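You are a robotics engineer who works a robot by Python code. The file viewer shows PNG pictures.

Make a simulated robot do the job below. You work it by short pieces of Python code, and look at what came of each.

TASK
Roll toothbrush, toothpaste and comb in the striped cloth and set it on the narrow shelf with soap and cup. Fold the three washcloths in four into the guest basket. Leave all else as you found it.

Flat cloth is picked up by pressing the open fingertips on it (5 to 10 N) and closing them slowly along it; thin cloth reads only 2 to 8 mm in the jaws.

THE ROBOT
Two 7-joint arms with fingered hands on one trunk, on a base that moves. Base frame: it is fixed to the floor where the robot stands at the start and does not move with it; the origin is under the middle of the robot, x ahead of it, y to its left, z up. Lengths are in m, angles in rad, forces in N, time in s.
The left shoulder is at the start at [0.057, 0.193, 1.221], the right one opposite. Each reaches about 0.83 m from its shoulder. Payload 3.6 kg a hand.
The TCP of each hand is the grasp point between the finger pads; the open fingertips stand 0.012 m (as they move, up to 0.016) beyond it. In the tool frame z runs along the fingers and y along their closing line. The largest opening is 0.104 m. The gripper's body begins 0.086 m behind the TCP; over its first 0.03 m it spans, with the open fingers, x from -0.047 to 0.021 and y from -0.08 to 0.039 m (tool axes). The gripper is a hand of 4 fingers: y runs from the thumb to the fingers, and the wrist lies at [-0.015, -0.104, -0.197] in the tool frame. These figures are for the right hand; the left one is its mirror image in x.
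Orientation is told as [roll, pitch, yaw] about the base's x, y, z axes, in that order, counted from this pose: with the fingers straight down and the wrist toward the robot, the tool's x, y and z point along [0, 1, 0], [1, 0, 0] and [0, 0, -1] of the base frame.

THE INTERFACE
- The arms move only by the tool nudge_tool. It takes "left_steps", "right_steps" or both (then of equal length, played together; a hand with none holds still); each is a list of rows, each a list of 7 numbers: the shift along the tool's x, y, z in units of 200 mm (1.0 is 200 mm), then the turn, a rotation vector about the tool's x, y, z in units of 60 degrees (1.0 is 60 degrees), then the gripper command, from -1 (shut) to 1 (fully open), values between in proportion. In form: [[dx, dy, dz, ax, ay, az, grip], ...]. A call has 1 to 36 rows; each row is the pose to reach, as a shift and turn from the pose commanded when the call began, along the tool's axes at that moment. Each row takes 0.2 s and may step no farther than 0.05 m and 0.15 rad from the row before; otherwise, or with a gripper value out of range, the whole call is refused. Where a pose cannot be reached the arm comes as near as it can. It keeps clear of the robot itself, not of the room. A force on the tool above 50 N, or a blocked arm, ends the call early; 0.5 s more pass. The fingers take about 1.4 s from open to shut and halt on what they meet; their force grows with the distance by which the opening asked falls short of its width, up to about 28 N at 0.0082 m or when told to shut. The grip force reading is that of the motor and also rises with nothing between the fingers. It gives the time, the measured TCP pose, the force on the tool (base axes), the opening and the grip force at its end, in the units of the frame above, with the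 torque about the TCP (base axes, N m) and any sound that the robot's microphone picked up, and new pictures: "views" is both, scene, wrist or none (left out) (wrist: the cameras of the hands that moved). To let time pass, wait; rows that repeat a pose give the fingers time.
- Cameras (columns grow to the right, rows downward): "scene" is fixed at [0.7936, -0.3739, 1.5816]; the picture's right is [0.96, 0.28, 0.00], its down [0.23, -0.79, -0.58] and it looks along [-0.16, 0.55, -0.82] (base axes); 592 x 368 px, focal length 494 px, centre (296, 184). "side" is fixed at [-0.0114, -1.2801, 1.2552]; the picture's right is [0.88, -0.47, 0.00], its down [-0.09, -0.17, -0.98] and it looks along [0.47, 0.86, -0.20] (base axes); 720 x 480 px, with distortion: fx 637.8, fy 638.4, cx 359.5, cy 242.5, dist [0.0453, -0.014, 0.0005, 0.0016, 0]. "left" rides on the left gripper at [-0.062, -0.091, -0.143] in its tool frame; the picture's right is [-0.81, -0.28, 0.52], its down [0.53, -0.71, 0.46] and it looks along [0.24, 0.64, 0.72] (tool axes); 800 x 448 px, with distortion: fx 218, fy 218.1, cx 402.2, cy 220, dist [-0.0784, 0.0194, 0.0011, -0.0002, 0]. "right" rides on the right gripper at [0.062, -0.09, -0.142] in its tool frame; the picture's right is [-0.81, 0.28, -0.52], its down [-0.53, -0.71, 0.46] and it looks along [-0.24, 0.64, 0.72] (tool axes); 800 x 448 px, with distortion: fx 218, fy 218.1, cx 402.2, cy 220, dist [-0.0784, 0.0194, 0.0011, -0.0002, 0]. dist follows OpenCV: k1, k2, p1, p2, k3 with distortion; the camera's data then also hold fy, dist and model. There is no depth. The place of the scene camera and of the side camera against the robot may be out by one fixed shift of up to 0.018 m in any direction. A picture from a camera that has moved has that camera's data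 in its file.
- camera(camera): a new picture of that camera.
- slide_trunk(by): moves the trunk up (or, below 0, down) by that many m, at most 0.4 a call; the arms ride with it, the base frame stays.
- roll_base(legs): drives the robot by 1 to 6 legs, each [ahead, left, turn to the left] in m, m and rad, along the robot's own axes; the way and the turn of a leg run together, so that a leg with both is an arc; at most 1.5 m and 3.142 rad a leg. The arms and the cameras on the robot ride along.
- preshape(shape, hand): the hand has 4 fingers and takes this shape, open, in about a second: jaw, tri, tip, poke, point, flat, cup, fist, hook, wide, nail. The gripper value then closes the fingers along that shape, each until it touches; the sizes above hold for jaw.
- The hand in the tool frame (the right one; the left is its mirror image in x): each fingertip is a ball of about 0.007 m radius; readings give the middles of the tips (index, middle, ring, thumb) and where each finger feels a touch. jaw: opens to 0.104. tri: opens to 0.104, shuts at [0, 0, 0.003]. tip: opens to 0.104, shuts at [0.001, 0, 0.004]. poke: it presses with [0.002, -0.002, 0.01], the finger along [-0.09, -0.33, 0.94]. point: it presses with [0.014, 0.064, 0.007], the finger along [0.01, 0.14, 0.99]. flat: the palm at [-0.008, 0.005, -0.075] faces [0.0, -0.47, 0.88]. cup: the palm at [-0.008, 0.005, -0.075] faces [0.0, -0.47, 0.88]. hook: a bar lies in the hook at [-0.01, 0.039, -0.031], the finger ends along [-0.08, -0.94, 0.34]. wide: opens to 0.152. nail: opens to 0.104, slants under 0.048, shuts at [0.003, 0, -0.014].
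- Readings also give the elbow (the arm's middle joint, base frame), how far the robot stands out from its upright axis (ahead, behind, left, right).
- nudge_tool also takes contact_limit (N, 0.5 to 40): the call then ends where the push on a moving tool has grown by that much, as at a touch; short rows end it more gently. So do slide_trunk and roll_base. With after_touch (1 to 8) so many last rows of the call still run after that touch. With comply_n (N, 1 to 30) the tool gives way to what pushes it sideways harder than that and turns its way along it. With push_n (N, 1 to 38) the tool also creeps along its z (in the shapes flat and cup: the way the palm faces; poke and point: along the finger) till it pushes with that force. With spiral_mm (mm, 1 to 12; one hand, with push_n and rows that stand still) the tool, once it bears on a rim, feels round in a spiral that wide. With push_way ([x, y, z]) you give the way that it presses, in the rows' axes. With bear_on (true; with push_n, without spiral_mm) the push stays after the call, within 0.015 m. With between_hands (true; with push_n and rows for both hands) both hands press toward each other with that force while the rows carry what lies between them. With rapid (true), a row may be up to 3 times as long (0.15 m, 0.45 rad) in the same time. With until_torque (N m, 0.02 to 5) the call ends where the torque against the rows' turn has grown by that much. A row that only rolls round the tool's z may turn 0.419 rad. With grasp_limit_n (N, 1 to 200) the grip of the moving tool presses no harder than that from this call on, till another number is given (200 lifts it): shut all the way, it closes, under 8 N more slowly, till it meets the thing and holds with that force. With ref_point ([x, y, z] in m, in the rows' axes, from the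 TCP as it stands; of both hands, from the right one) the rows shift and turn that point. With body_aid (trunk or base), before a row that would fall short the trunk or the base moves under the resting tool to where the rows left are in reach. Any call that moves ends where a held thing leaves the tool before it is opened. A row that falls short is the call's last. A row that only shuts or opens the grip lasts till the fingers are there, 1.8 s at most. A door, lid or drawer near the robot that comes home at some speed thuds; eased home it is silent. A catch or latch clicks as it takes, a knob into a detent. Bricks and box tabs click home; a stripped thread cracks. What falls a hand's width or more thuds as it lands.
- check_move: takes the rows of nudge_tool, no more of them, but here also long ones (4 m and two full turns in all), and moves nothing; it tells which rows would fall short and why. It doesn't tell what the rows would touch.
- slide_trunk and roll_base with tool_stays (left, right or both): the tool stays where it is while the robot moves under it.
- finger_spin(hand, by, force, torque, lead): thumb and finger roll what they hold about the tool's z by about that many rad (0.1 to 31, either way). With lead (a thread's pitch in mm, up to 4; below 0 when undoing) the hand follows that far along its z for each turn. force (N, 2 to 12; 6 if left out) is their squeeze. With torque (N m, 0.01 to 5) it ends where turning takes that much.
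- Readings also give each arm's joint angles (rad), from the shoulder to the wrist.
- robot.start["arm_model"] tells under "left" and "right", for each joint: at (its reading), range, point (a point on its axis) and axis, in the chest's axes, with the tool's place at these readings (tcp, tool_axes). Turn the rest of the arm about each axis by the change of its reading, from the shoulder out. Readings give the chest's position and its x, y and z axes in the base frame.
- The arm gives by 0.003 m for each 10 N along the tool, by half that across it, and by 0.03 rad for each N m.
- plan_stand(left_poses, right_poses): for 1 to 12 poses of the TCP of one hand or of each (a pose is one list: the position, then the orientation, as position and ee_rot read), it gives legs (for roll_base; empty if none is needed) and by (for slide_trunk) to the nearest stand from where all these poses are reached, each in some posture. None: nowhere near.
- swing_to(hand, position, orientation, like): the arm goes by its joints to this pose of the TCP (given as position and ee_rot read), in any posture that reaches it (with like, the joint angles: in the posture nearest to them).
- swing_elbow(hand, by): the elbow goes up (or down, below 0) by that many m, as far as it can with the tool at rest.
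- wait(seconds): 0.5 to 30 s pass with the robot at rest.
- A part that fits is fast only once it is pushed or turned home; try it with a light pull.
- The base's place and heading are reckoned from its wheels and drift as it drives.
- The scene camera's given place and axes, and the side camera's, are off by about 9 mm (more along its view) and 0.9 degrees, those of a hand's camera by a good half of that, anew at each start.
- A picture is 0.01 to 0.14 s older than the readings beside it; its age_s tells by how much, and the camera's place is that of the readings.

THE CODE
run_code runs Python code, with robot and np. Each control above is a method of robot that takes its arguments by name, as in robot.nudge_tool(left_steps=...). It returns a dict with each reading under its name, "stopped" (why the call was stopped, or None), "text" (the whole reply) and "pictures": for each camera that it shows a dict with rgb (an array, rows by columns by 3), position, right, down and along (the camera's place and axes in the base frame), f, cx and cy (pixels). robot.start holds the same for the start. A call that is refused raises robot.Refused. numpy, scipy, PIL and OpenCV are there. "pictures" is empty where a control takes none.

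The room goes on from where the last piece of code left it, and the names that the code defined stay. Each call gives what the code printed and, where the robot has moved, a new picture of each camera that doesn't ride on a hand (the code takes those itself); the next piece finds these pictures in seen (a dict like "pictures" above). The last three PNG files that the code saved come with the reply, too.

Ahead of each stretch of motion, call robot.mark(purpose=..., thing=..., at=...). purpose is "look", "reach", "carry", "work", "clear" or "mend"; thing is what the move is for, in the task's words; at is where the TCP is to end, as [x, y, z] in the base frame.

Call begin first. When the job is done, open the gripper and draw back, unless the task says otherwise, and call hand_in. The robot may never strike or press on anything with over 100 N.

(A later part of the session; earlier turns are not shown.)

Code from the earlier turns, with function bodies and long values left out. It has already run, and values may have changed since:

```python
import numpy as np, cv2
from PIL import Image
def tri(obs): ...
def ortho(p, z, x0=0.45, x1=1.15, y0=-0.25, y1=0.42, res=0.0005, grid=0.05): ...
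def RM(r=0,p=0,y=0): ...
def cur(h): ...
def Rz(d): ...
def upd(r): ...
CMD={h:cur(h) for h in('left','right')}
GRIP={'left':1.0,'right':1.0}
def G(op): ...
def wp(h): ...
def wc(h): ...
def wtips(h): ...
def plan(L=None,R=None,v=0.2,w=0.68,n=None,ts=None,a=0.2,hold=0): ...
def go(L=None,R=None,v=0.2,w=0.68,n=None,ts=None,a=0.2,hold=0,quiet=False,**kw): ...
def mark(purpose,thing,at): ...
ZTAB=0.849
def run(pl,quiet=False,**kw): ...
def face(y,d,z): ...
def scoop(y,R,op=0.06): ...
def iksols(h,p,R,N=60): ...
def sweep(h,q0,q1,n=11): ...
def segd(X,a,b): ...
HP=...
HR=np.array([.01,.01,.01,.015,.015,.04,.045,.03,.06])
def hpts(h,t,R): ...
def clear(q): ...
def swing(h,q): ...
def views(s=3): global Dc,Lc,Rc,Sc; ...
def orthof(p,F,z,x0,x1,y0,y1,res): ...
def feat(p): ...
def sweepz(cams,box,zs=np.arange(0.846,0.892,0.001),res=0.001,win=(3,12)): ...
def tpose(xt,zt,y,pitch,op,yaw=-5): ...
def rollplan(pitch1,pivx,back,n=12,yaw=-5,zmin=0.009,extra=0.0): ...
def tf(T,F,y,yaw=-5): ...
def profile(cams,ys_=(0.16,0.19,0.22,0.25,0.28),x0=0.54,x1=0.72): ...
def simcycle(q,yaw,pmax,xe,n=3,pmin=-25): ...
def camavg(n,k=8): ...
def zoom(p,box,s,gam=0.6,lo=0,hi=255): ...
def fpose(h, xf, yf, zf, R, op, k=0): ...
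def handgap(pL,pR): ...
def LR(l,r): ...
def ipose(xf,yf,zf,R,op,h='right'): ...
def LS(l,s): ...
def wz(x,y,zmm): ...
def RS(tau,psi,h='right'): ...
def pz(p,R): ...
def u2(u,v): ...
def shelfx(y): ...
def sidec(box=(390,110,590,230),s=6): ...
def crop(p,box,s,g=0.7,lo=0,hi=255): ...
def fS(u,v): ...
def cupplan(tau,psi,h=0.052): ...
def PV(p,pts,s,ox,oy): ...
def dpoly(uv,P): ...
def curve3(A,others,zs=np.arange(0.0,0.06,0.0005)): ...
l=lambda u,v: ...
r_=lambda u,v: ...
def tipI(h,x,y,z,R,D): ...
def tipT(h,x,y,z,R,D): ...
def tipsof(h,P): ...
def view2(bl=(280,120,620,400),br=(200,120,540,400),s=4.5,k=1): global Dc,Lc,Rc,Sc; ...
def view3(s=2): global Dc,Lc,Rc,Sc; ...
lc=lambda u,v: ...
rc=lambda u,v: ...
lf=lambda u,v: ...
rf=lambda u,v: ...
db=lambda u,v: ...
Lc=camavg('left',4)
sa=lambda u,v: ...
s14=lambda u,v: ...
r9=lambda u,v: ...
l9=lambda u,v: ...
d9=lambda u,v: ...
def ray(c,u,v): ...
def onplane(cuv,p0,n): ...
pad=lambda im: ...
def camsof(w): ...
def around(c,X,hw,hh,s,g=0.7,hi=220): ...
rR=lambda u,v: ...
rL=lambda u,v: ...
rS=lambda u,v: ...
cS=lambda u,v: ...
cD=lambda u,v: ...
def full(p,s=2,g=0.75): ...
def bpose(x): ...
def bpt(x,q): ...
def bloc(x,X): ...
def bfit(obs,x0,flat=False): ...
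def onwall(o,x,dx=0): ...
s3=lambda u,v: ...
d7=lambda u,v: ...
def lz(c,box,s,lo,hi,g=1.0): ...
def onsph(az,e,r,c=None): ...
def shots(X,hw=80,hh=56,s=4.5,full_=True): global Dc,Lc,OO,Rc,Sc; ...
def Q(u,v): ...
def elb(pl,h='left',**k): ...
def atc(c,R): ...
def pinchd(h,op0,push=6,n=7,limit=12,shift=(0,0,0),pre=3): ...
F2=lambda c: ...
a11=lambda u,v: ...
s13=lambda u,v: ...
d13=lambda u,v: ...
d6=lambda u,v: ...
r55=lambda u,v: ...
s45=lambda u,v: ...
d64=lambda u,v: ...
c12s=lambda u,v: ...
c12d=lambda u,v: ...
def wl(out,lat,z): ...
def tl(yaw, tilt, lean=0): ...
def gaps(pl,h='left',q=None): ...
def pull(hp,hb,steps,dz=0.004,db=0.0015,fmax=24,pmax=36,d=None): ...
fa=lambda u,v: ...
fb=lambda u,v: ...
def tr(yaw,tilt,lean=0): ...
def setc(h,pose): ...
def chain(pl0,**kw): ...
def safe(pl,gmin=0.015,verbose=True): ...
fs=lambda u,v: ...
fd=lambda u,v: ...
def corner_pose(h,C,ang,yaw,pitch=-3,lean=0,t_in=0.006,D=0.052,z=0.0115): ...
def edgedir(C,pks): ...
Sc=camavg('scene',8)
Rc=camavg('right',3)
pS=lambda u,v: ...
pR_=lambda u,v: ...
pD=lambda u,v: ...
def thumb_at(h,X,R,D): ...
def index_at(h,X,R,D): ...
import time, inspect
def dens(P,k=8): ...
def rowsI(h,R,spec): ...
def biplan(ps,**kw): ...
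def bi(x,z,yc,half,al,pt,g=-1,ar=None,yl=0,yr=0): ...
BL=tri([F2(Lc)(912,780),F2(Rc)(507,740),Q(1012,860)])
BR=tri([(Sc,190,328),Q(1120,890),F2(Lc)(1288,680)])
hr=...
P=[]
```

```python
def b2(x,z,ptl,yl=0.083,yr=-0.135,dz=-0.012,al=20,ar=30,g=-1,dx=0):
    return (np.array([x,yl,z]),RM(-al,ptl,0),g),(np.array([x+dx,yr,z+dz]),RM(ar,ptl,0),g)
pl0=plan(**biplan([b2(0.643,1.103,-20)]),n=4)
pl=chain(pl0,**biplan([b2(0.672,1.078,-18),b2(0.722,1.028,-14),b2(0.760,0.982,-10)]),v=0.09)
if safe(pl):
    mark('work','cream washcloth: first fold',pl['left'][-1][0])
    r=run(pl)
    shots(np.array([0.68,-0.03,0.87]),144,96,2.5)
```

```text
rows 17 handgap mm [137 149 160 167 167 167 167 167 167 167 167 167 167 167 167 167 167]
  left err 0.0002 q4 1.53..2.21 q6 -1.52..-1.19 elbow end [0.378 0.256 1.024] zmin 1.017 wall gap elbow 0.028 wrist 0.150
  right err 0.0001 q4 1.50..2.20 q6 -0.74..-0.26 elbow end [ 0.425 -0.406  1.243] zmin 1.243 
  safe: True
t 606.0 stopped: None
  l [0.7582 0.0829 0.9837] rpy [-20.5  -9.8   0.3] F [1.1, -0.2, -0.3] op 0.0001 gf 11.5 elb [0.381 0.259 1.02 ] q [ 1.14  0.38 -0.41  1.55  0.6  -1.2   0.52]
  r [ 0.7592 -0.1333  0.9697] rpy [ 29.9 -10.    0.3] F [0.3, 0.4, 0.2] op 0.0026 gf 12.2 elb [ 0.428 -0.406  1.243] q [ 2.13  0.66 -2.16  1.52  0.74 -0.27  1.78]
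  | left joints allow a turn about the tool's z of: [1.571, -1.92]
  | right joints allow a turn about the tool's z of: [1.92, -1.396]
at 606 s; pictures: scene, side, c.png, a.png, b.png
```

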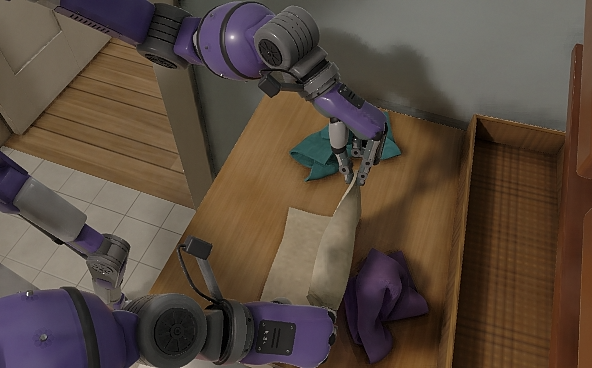

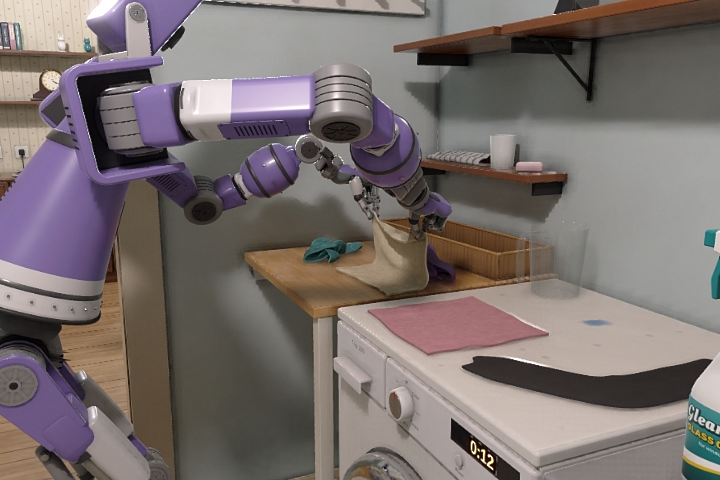

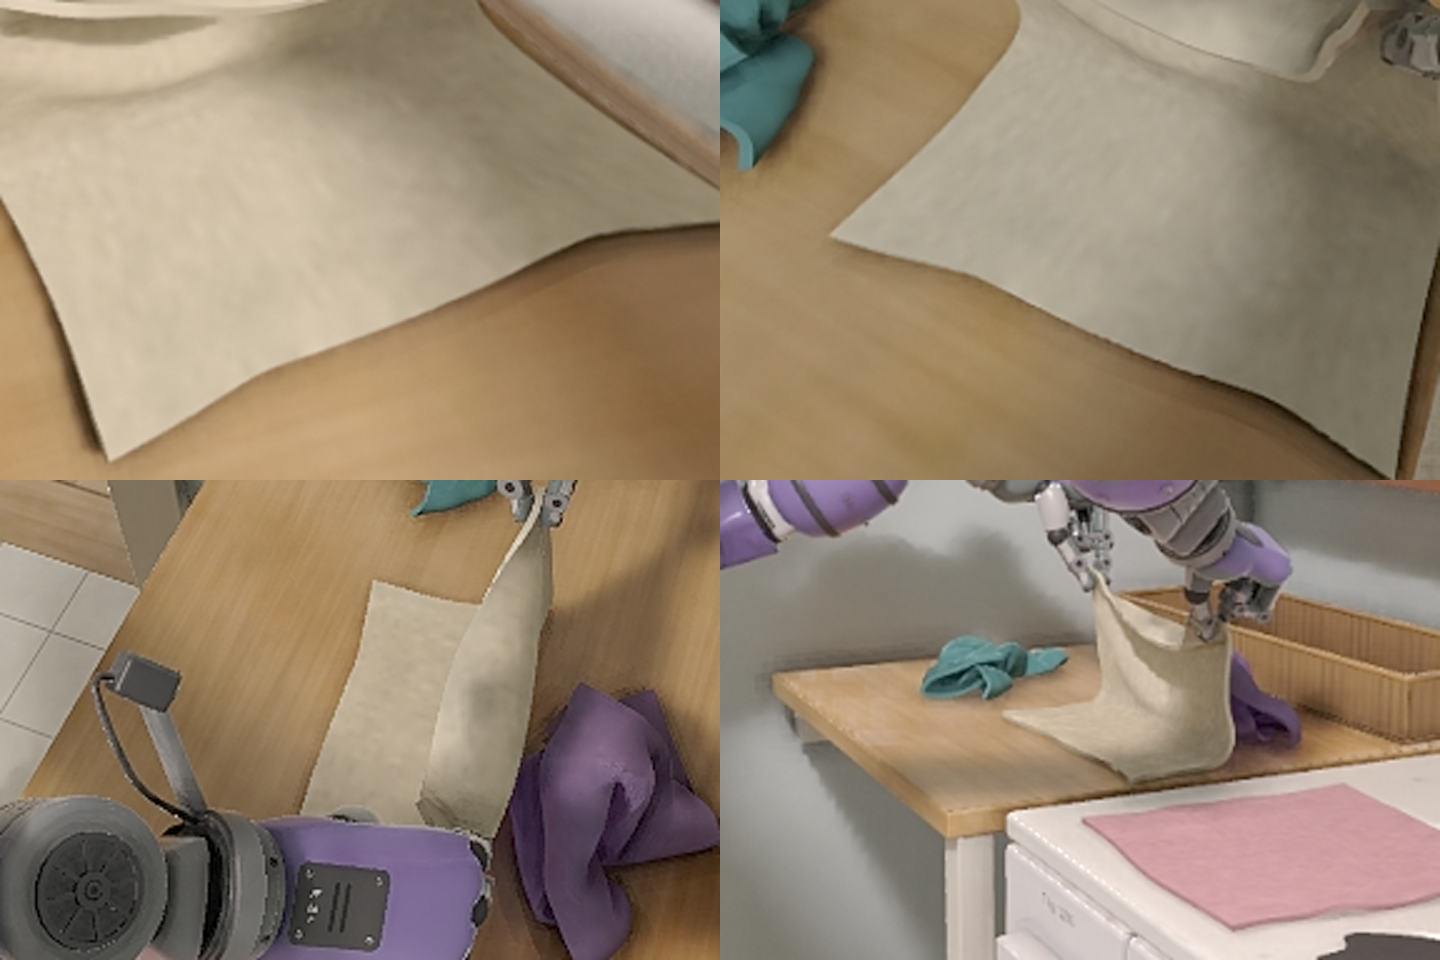

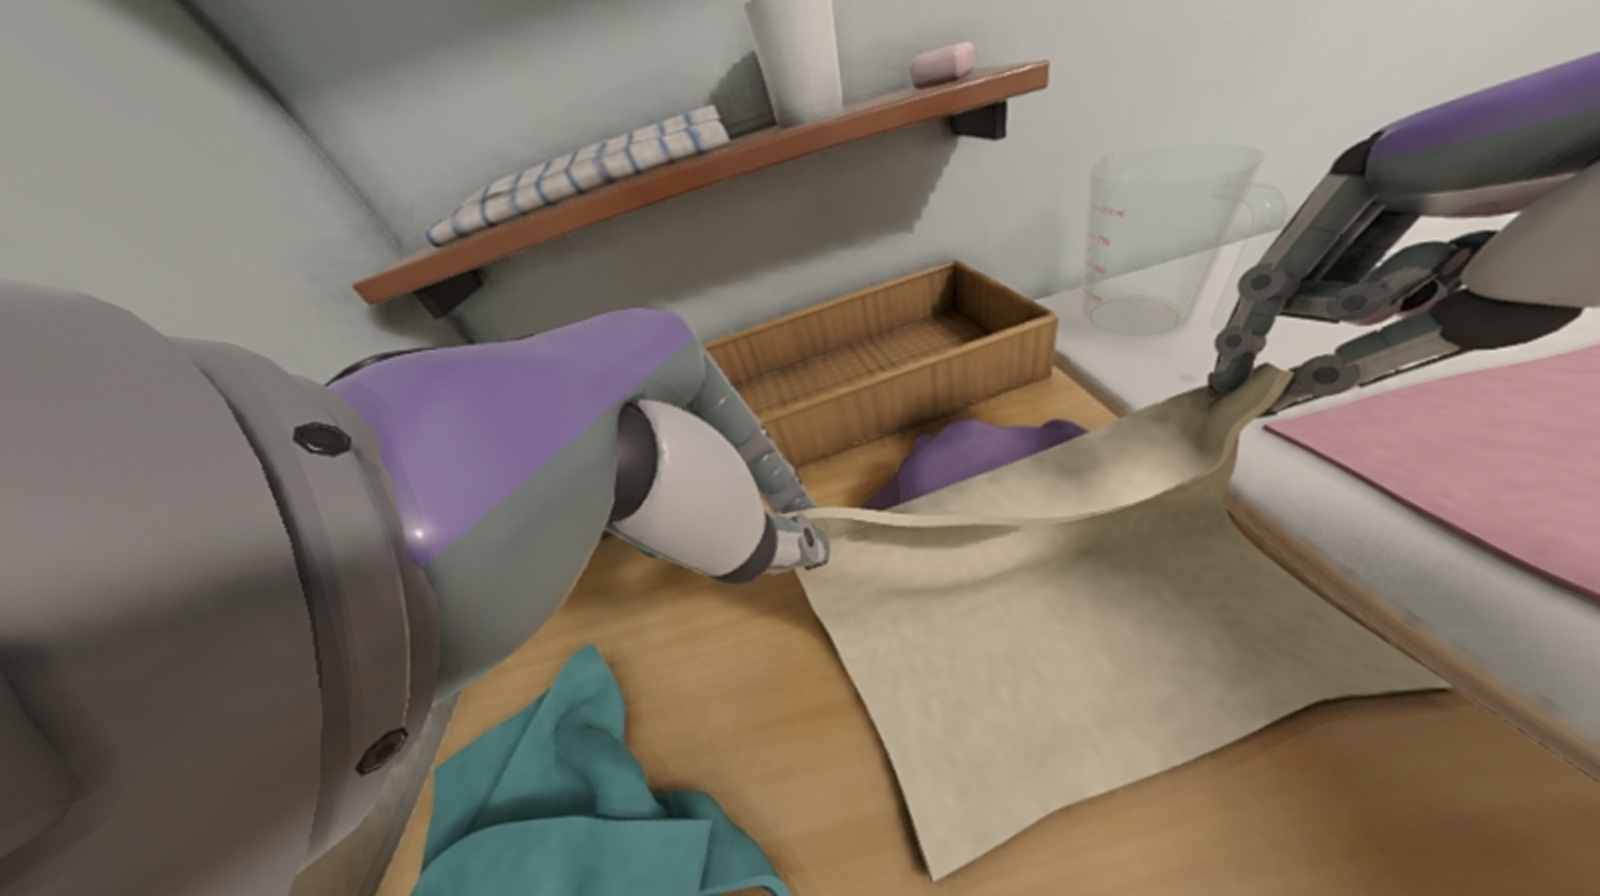

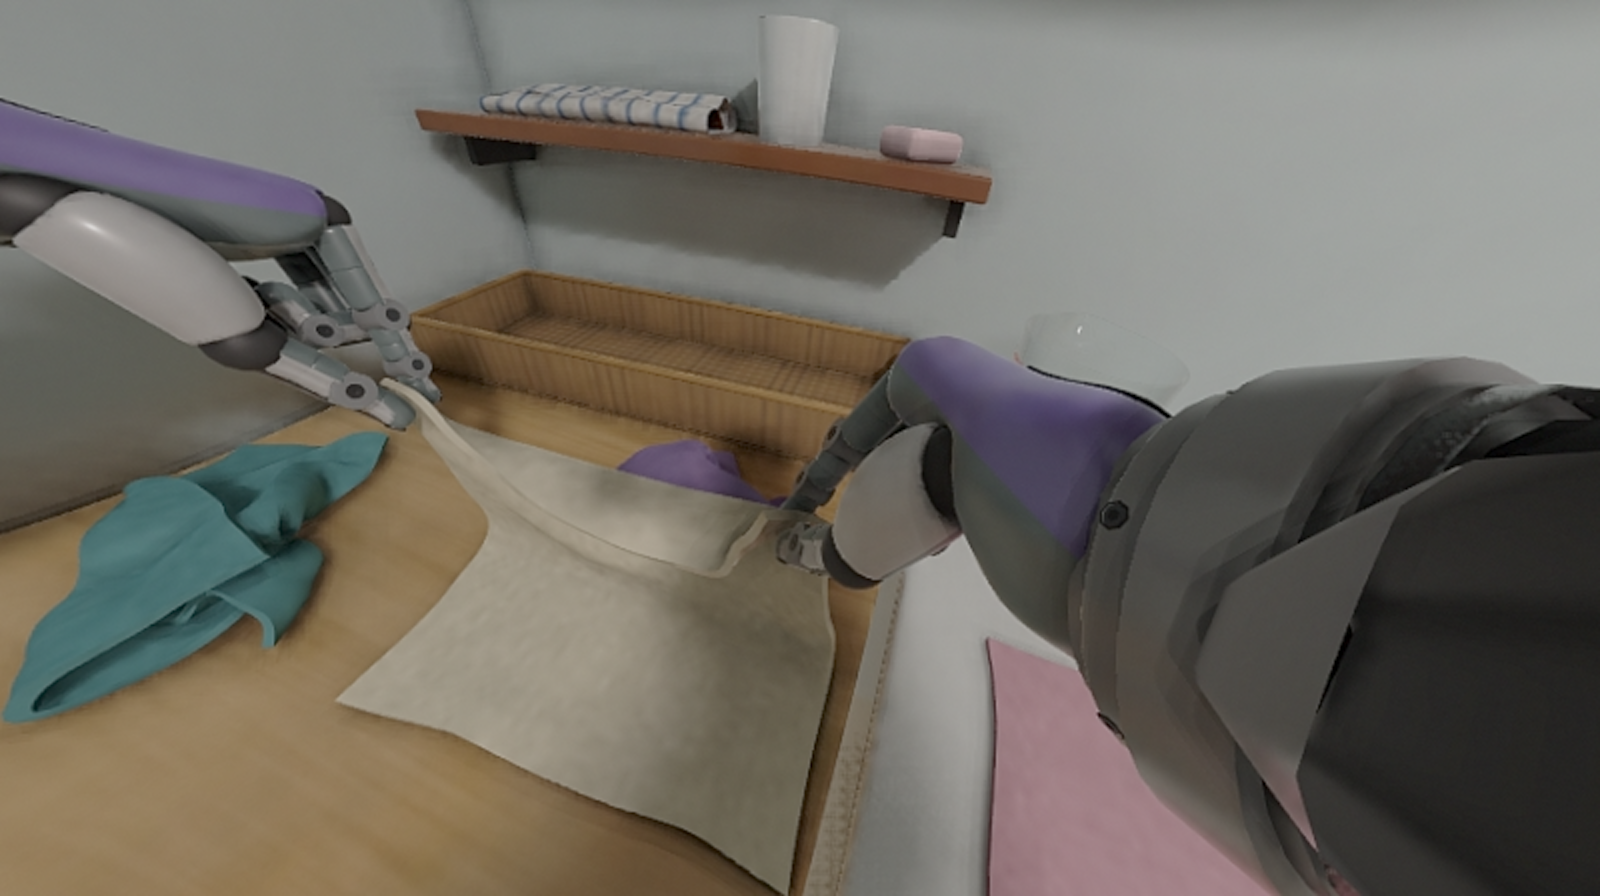

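```python
BL,res=tri([Q(110,461),Q(831,236),Q(372,581),Q(1003,713)]); print(BL.round(4),res)
BR,res=tri([F2(Lc)(1452,688),F2(Rc)(787,893),Q(1130,781)]); print(BR.round(4),res,np.linalg.norm(BL-BR))
TR,res=tri([F2(Lc)(1288,372),F2(Rc)(768,515)]); print('TR',TR.round(4),res,(TR-wp('right')[0]).round(4),(wp('right')[1].T@(TR-wp('right')[0])).round(4))
TL,res=tri([F2(Lc)(765,513),F2(Rc)(381,380)]); print('TL',TL.round(4),res,(TL-wp('left')[0]).round(4),(wp('left')[1].T@(TL-wp('left')[0])).round(4))
Image.fromarray(np.hstack([ortho(Lc,ZTAB+0.004,0.55,0.85,-0.2,0.15,0.0005),ortho(Rc,ZTAB+0.004,0.55,0.85,-0.2,0.15,0.0005)])).save('a.png')
```

```text
[0.6549 0.0801 0.8565] [1.0, 2.3, 2.7, 0.5]
[ 0.6545 -0.1643  0.8525] [0.9, 3.1, 2.4] 0.2445158649905787
TR [ 0.7432 -0.1225  0.9873] [0.8, 0.8] [-0.016   0.0107  0.0176] [ 0.0194 -0.0126 -0.012 ]
TL [0.7631 0.0949 0.9884] [2.4, 2.4] [0.0049 0.0119 0.0047] [ 0.0098  0.0057 -0.0077]
at 606 s; pictures: a.png
```

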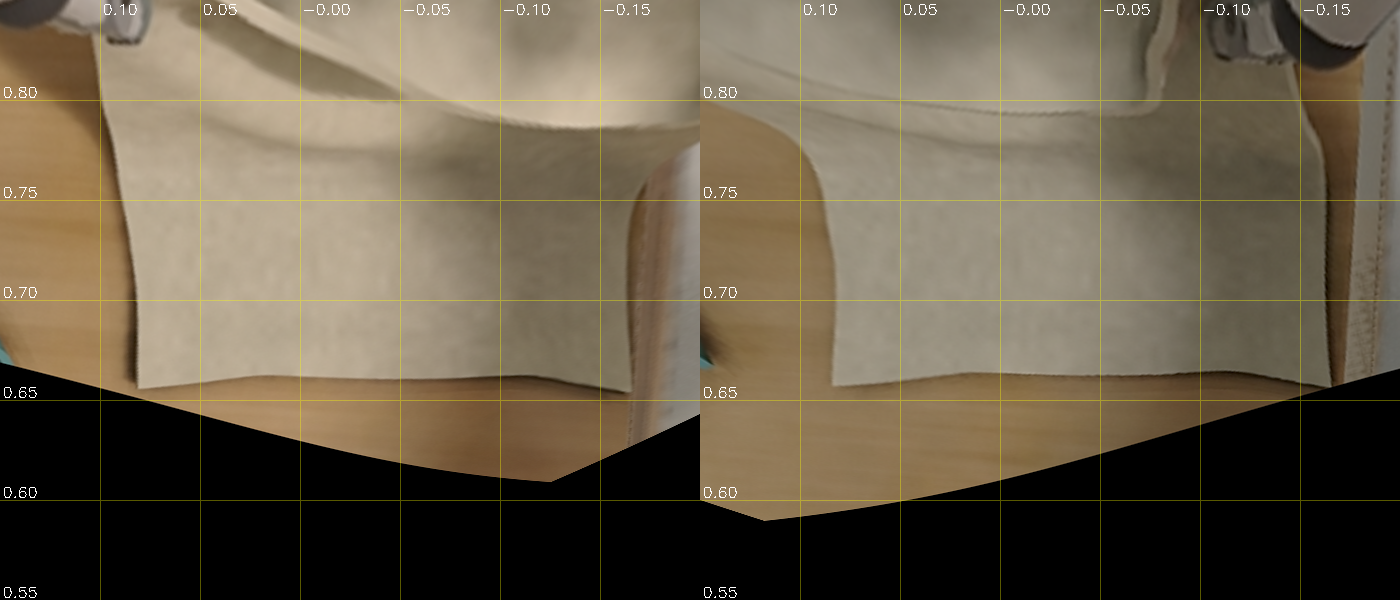

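```python
def pin(P,R,g=-1): return (np.array(P,float)-R@np.array([0,0,0.005]),R,g)
Lw=[pin((0.742,0.079,0.958),RM(-21,-16,0)),pin((0.705,0.075,0.922),RM(-23,-24,0)),pin((0.676,0.072,0.889),RM(-25,-30,0)),pin((0.668,0.071,0.872),RM(-25,-32,0))]
Rw=[pin((0.746,-0.139,0.948),RM(30,-16,0)),pin((0.713,-0.144,0.916),RM(30,-24,0)),pin((0.687,-0.148,0.887),RM(30,-30,0)),pin((0.679,-0.149,0.872),RM(30,-32,0))]
pl=plan(L=Lw,R=Rw,v=0.09)
def lowpts(h,p,R):
    P=hpts(h,p,R); return (P[:,2]-HR).round(3),P[:,0].round(2)
print(HP); print(lowpts('left',*Lw[-1][:2])); print(lowpts('right',*Rw[-1][:2]))
if safe(pl):
    mark('work','cream washcloth: first fold',Lw[-1][0])
    r=run(pl); print(wtips('left')[[0,3]].round(4),wtips('right')[[0,3]].round(4))
    shots(np.array([0.70,-0.04,0.87]),144,96,2.5)
```

```text
[[ 0.     0.04   0.005]
 [-0.028  0.04   0.   ]
 [ 0.    -0.04   0.005]
 [ 0.     0.05  -0.035]
 [ 0.    -0.055 -0.05 ]
 [-0.012  0.    -0.085]
 [-0.012 -0.06  -0.13 ]
 [ 0.062 -0.091 -0.143]
 [-0.015 -0.104 -0.197]]
(array([0.883, 0.877, 0.841, 0.914, 0.87 , 0.897, 0.895, 0.93 , 0.907]), array([0.7 , 0.71, 0.63, 0.69, 0.59, 0.63, 0.55, 0.51, 0.49]))
(array([0.883, 0.875, 0.841, 0.913, 0.868, 0.893, 0.889, 0.929, 0.899]), array([0.71, 0.72, 0.65, 0.7 , 0.61, 0.64, 0.57, 0.52, 0.5 ]))
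rows 12 handgap mm [166 169 173 176 177 179 182 185 187 187 187 187]
  left err 0.0002 q4 1.57..1.86 q6 -1.19..-0.50 elbow end [0.217 0.274 0.937] zmin 0.937 wall gap elbow 0.057 wrist 0.150
  right err 0.0000 q4 1.53..1.78 q6 -0.48..-0.29 elbow end [ 0.321 -0.462  1.068] zmin 1.068 
  safe: True
t 609.1 stopped: None
  l [0.668  0.0712 0.8741] rpy [-25.2 -31.6   0.1] F [0.3, -0.7, 0.0] op 0.0001 gf 12.2 elb [0.221 0.273 0.937] q [ 0.51  0.43 -0.35  1.81  0.35 -0.48  0.49]
  r [ 0.6759 -0.1523  0.8745] rpy [ 30.1 -31.7   0.2] F [-0.3, 0.6, 0.1] op 0.0019 gf 12.2 elb [ 0.315 -0.46   1.068] q [ 1.13  0.89 -1.34  1.75 -0.64 -0.45  2.22]
  | left joints allow a turn about the tool's z of: [5.236, -0.873]
  | right joints allow a turn about the tool's z of: [2.967, -0.349]
[[0.6754 0.0684 0.8736]
 [0.6625 0.0704 0.8662]] [[ 0.6805 -0.1494  0.8761]
 [ 0.6685 -0.152   0.867 ]]
at 609 s; pictures: scene, side, c.png, a.png, b.png
```

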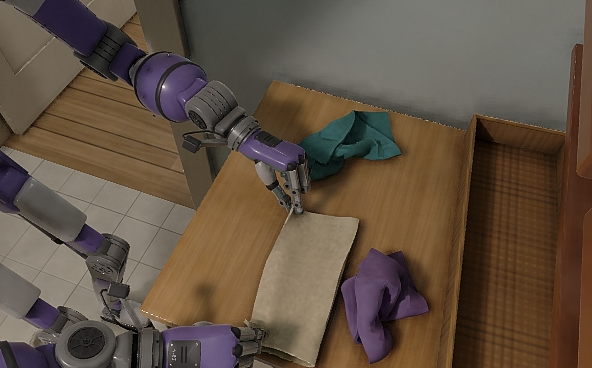

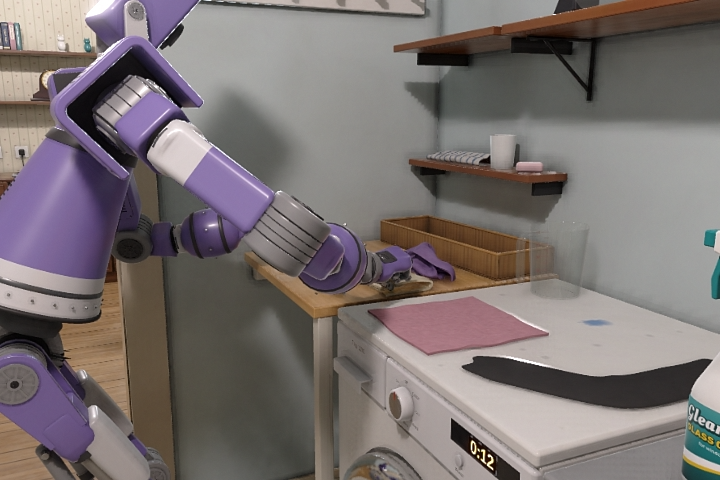

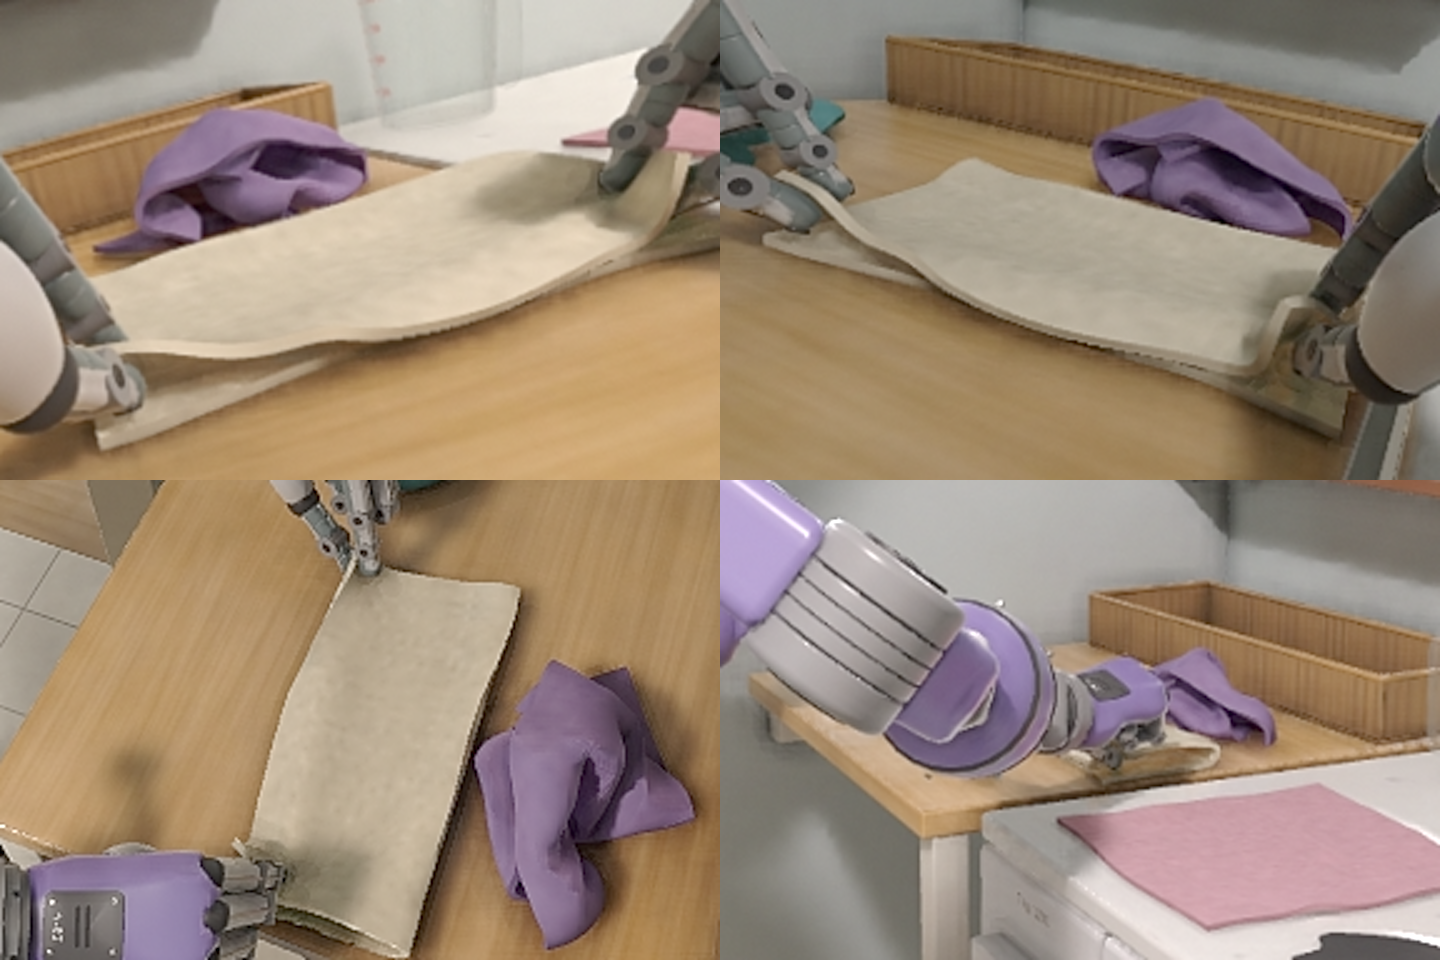

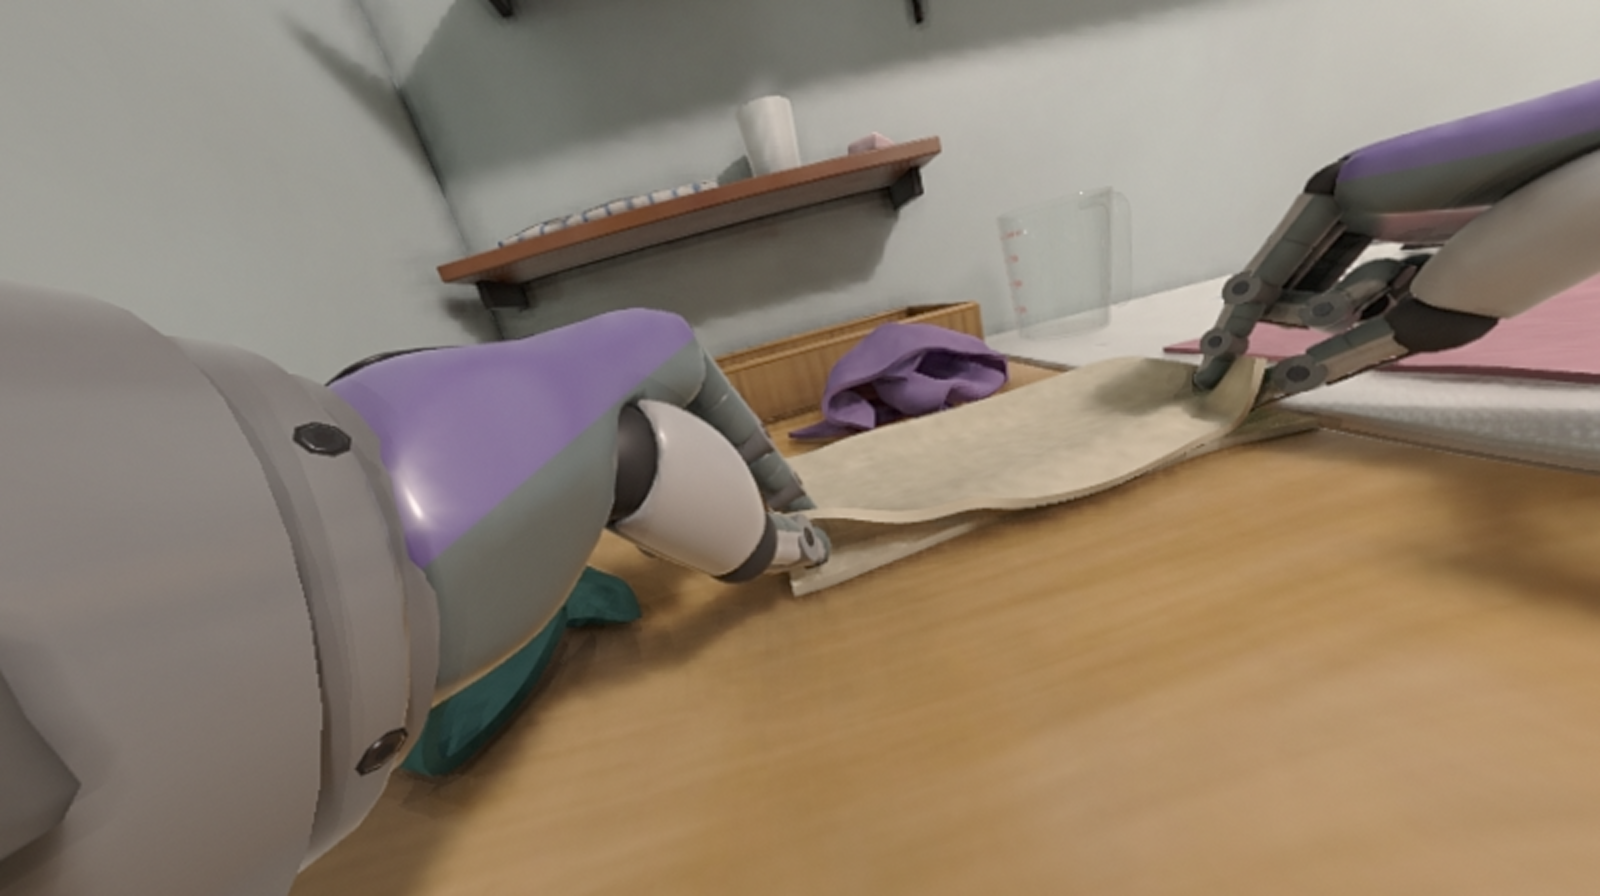

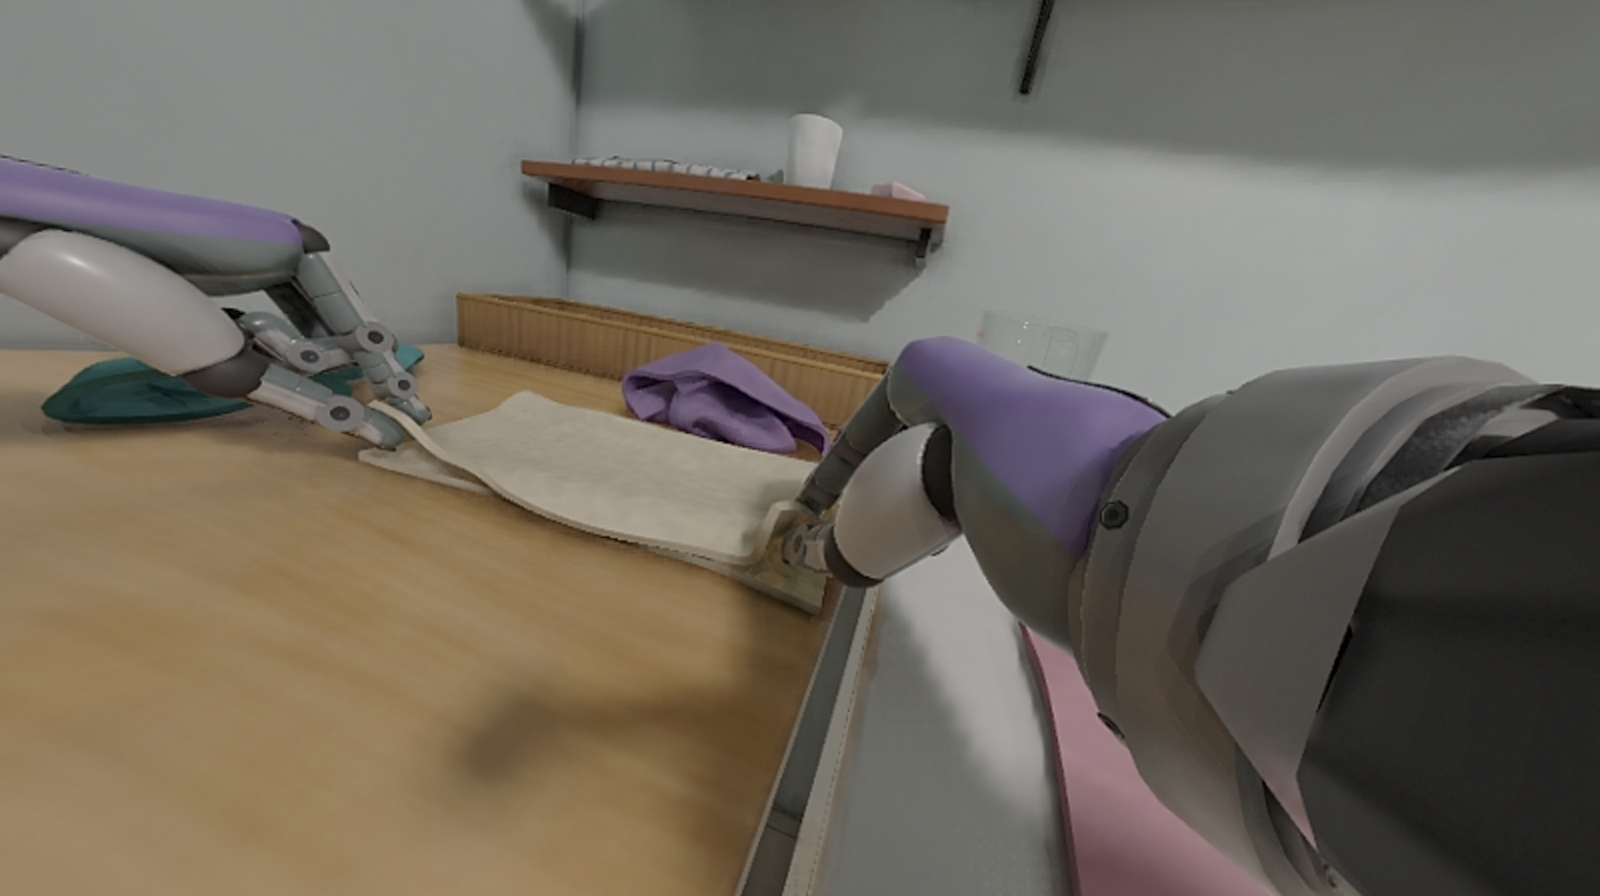

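```python
def rel_rows(h,back,D=0.03,n=3,dz=0.001):
    T=wtips(h)[3]; p,R=wc(h); T=p+R@np.array([0,-0.008,0.003])
    return [thumb_at(h,T+np.array(back)*(i/n)**2+[0,0,dz],R,0.016+(D-0.016)*i/n) for i in range(1,n+1)]
pl0={'left':rel_rows('left',[-0.010,0.004,0]),'right':rel_rows('right',[-0.012,-0.002,0])}
l1=pl0['left'][-1]; r1=pl0['right'][-1]
RV=Rz(90)@RM(-18,0,0); print(RV.round(2))
Lw=[(l1[0]+[-0.020,0.010,0.006],l1[1],G(0.025)),(l1[0]+[-0.03,0.025,0.04],RM(-20,-30,0),G(0.03)),(np.array([0.64,0.12,0.95]),RM(-10,-25,-5),G(0.03)),(np.array([0.645,0.13,0.96]),RM(-5,-22,-8),G(0.03))]
Rw=[(r1[0]+[-0.026,-0.004,0.006],r1[1],G(0.025)),(r1[0]+[-0.03,0.0,0.045],RM(25,-26,12),G(0.04)),(np.array([0.685,-0.09,0.95]),Rz(55)@RM(0,-10,0),G(0.07)),(np.array([0.715,-0.042,0.935]),RV,G(0.09))]
pl=chain(pl0,L=Lw,R=Rw,v=0.13,ts=[0,0.18,0.40,0.72,1.0]) if False else chain(pl0,L=Lw,R=Rw,v=0.13)
ok=safe(pl); 
for h in pl: print(h,np.array([x[0] for x in pl[h]]).round(3)[:10].tolist())
```

```text
[[-0.95  0.    0.31]
 [ 0.    1.   -0.  ]
 [-0.31  0.   -0.95]]
rows 23 handgap mm [186 188 192 192 195 199 204 214 212 206 196 183 171 159 149 137 127 117
 107 100  96  94  93]
  left err 0.0001 q4 1.81..2.13 q6 -1.12..-0.48 elbow end [0.257 0.32  0.979] zmin 0.941 wall gap elbow 0.014 wrist 0.138
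  right err 0.0002 q4 1.25..1.95 q6 -0.51..0.42 elbow end [ 0.467 -0.28   1.287] zmin 1.067 
  safe: True
left [[0.669, 0.072, 0.876], [0.668, 0.073, 0.878], [0.664, 0.075, 0.879], [0.663, 0.076, 0.879], [0.66, 0.077, 0.879], [0.655, 0.079, 0.88], [0.649, 0.082, 0.882], [0.644, 0.085, 0.884], [0.641, 0.088, 0.889], [0.638, 0.091, 0.896]]
right [[0.677, -0.153, 0.877], [0.675, -0.153, 0.878], [0.67, -0.154, 0.879], [0.667, -0.155, 0.879], [0.658, -0.156, 0.88], [0.646, -0.158, 0.883], [0.642, -0.158, 0.892], [0.64, -0.156, 0.912], [0.64, -0.154, 0.925], [0.643, -0.148, 0.932]]
at 609 s; pictures: none, as the robot has not moved
```

```python
Lw=[(l1[0]+[-0.020,0.010,0.006],l1[1],G(0.025)),(l1[0]+[-0.03,0.022,0.04],RM(-18,-30,0),G(0.03)),(np.array([0.64,0.11,0.945]),RM(-8,-26,0),G(0.03)),(np.array([0.645,0.12,0.955]),RM(-2,-24,0),G(0.03))]
pl=chain(pl0,L=Lw,R=Rw,v=0.13)
if safe(pl):
    mark('clear','cream washcloth',Rw[-1][0])
    r=run(pl)
    shots(np.array([0.715,-0.04,0.86]),144,96,2.5,full_=False)
    Image.fromarray(np.hstack([ortho(c,ZTAB+0.01,0.58,0.86,-0.2,0.14,0.0005) for c in (Sc,Rc)])).save('a.png')
```

```text
rows 23 handgap mm [186 188 192 193 195 199 204 214 211 205 194 182 169 156 146 133 122 112
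 102  96  91  89  89]
  left err 0.0002 q4 1.81..2.16 q6 -1.23..-0.48 elbow end [0.252 0.267 0.948] zmin 0.941 wall gap elbow 0.050 wrist 0.142
  right err 0.0002 q4 1.25..1.95 q6 -0.51..0.42 elbow end [ 0.467 -0.28   1.287] zmin 1.067 
  safe: True
t 614.3 stopped: None
  l [0.644  0.121  0.9542] rpy [ -2.5 -23.7   0.2] F [0.0, 0.1, 0.1] op 0.0305 gf 0.0 elb [0.249 0.269 0.952] q [ 0.62  0.42 -0.31  2.15  0.07 -1.22  0.52]
  r [ 0.7145 -0.0446  0.935 ] rpy [-17.9  -0.1  89.9] F [0.5, -0.1, 1.3] op 0.0917 gf 0.0 elb [ 0.466 -0.294  1.276] q [ 2.19  0.26 -2.38  1.24 -0.29  0.43  1.59]
  | left joints allow a turn about the tool's z of: [4.189, -1.92]
  | right joints allow a turn about the tool's z of: [3.491, -0.873]
at 614 s; pictures: scene, side, c.png, a.png
```

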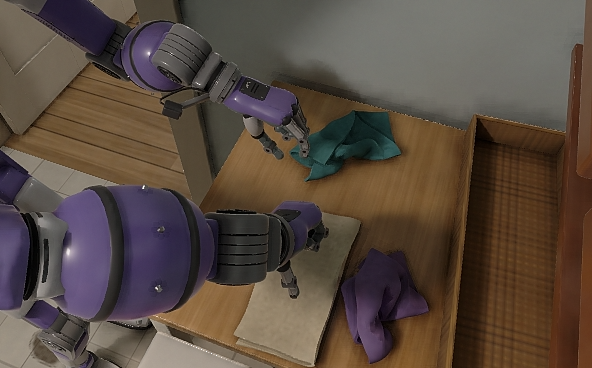

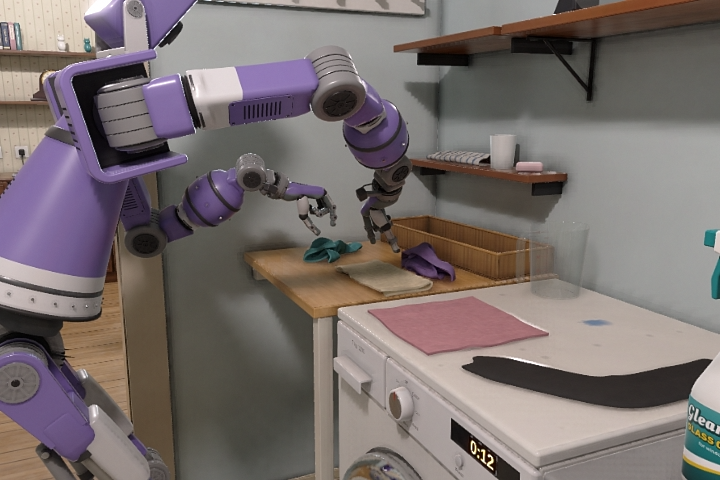

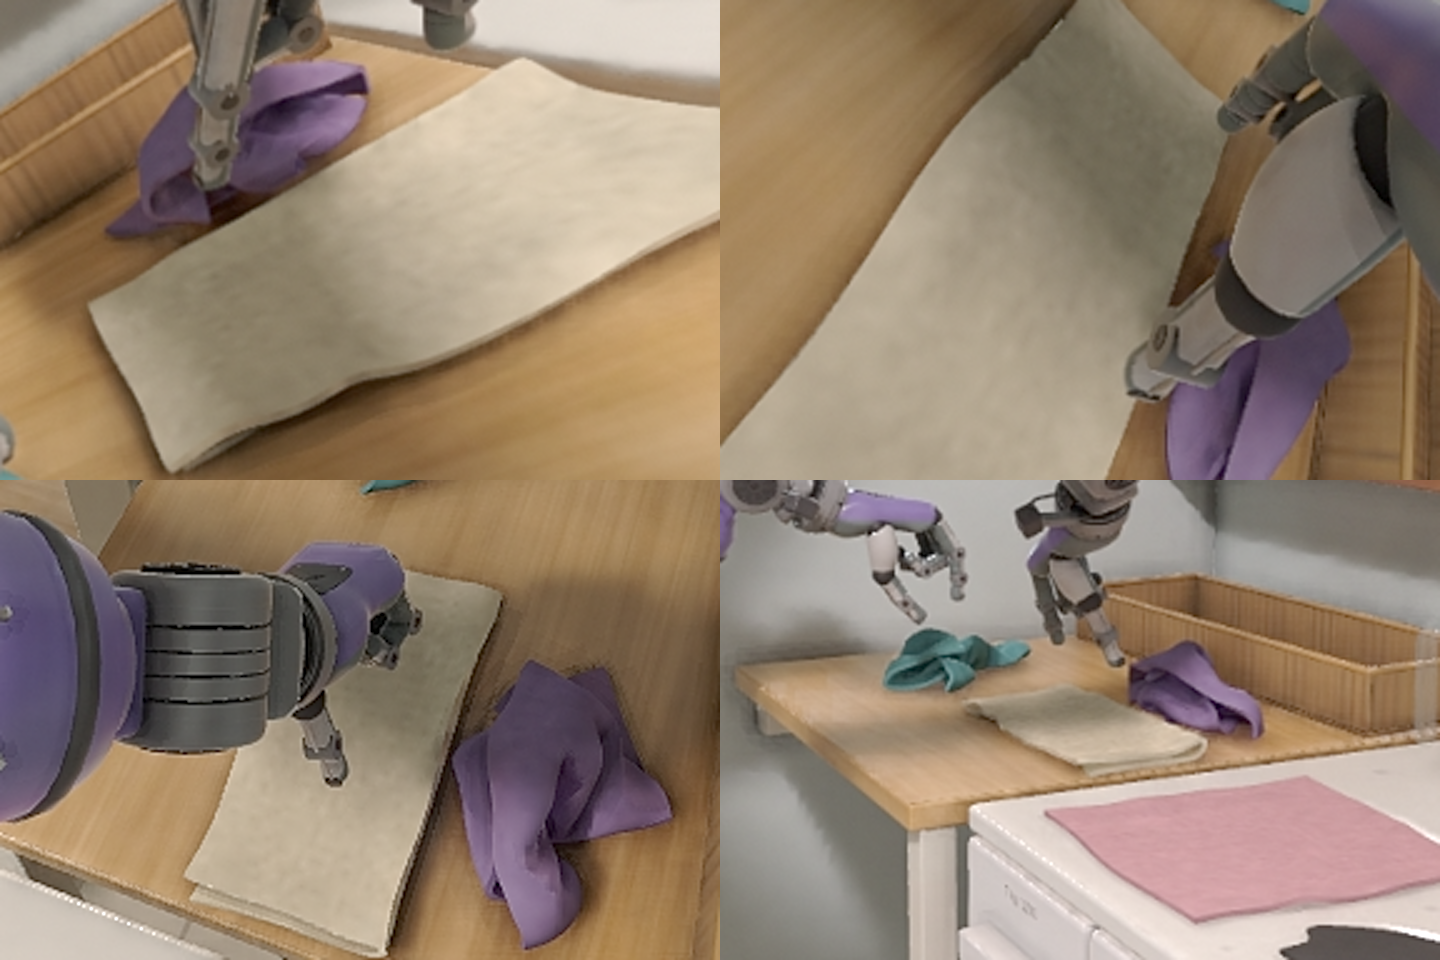

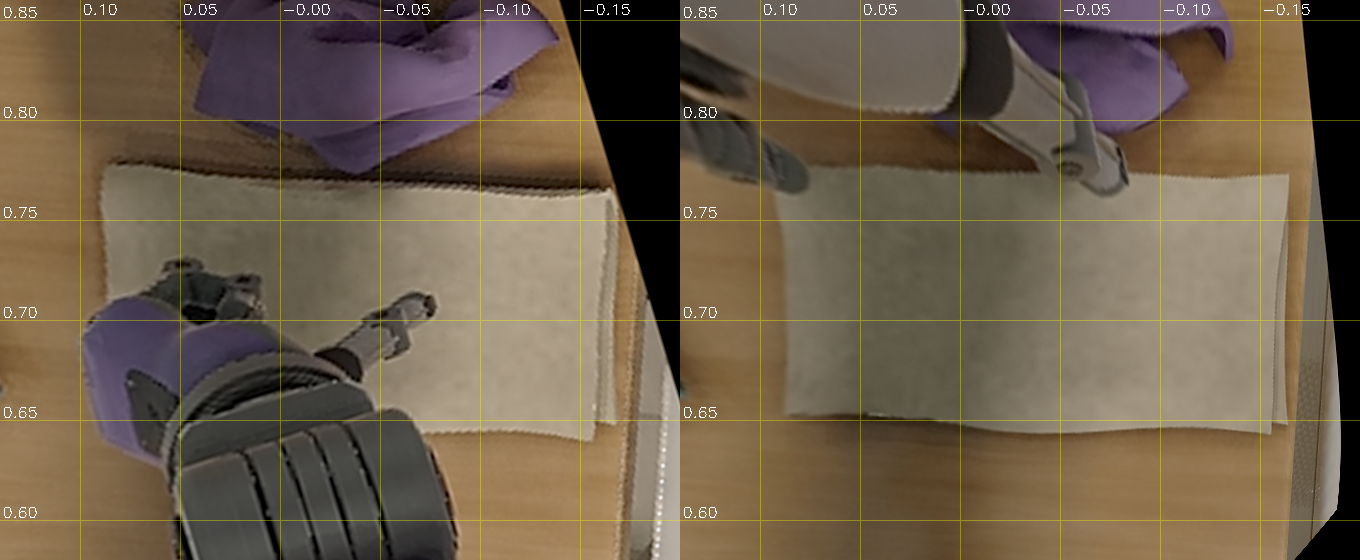

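```python
RV=Rz(88)@RM(-15,0,0)
PV=np.array([0.724,-0.0365,0.868])
mark('reach','cream washcloth, middle of the strip',PV)
r=upd(robot.preshape(shape='tri',hand='right')); GRIP['right']=1.0; CMD['right']=cur('right')
r=go(R=[(PV+[-0.002,0,0.012],RV,G(0.10))],v=0.1,quiet=True)
print(wtips('right').round(4))
r=go(R=[(PV-[0,0,0.008],RV,G(0.10))],n=6,a=0,contact_limit=4); print(wtips('right').round(4))
p,R=wc('right')
pl={'right':[(p,R,G(0.10))]*2+[(p,R,G(o)) for o in (0.093,0.086,0.079,0.072)]}
r=run(pl,push_n=6,grasp_limit_n=20,push_way=[float(x) for x in R.T@[0,0,-1.]]); print(wtips('right').round(4))
shots(np.array([0.70,-0.04,0.86]),144,96,2.5,full_=False)
```

```text
[[ 0.7164  0.0215  0.8747]
 [ 0.7351  0.0242  0.8797]
 [ 0.7317 -0.0397  0.9419]
 [ 0.7216 -0.0904  0.879 ]]
t 618.2 stopped: stopped in row 6 (right hand): the force on the tool changed by as much as was asked; the commanded pose now lies on the row's line, as far along as the tool got
  r [ 0.7217 -0.0356  0.8674] rpy [-15.2  -0.2  88.5] F [-1.3, -1.0, 1.6] op 0.0968 gf 0.0 elb [ 0.476 -0.28   1.206] q [ 1.98  0.22 -2.24  1.03 -0.45  0.49  1.64]
  | right joints allow a turn about the tool's z of: [0.524, -0.524]
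  | stopped in row 6 (right hand): the force on the tool changed by as much as was asked; the commanded pose now lies on the row's line, as far along as the tool got
[[ 0.7151  0.0222  0.8624]
 [ 0.7339  0.0213  0.8661]
 [ 0.7304 -0.0427  0.9282]
 [ 0.7208 -0.0926  0.8646]]
t 620.7 stopped: None
  r [ 0.7236 -0.0361  0.8677] rpy [-15.4  -0.3  88.5] F [-0.2, 0.2, 4.7] op 0.0669 gf 10.0 elb [ 0.476 -0.279  1.203] q [ 1.97  0.22 -2.24  1.02 -0.45  0.5   1.64]
  | left_mean force: [-0.12, 0.06, 0.28]
  | right_mean force: [-0.09, -0.37, 4.92]
  | right joints allow a turn about the tool's z of: [0.524, -0.524]
[[ 7.172e-01  5.700e-03  8.618e-01]
 [ 7.347e-01  9.000e-04  8.663e-01]
 [ 7.324e-01 -4.400e-02  9.292e-01]
 [ 7.234e-01 -7.320e-02  8.635e-01]]
at 621 s; pictures: scene, side, c.png
```

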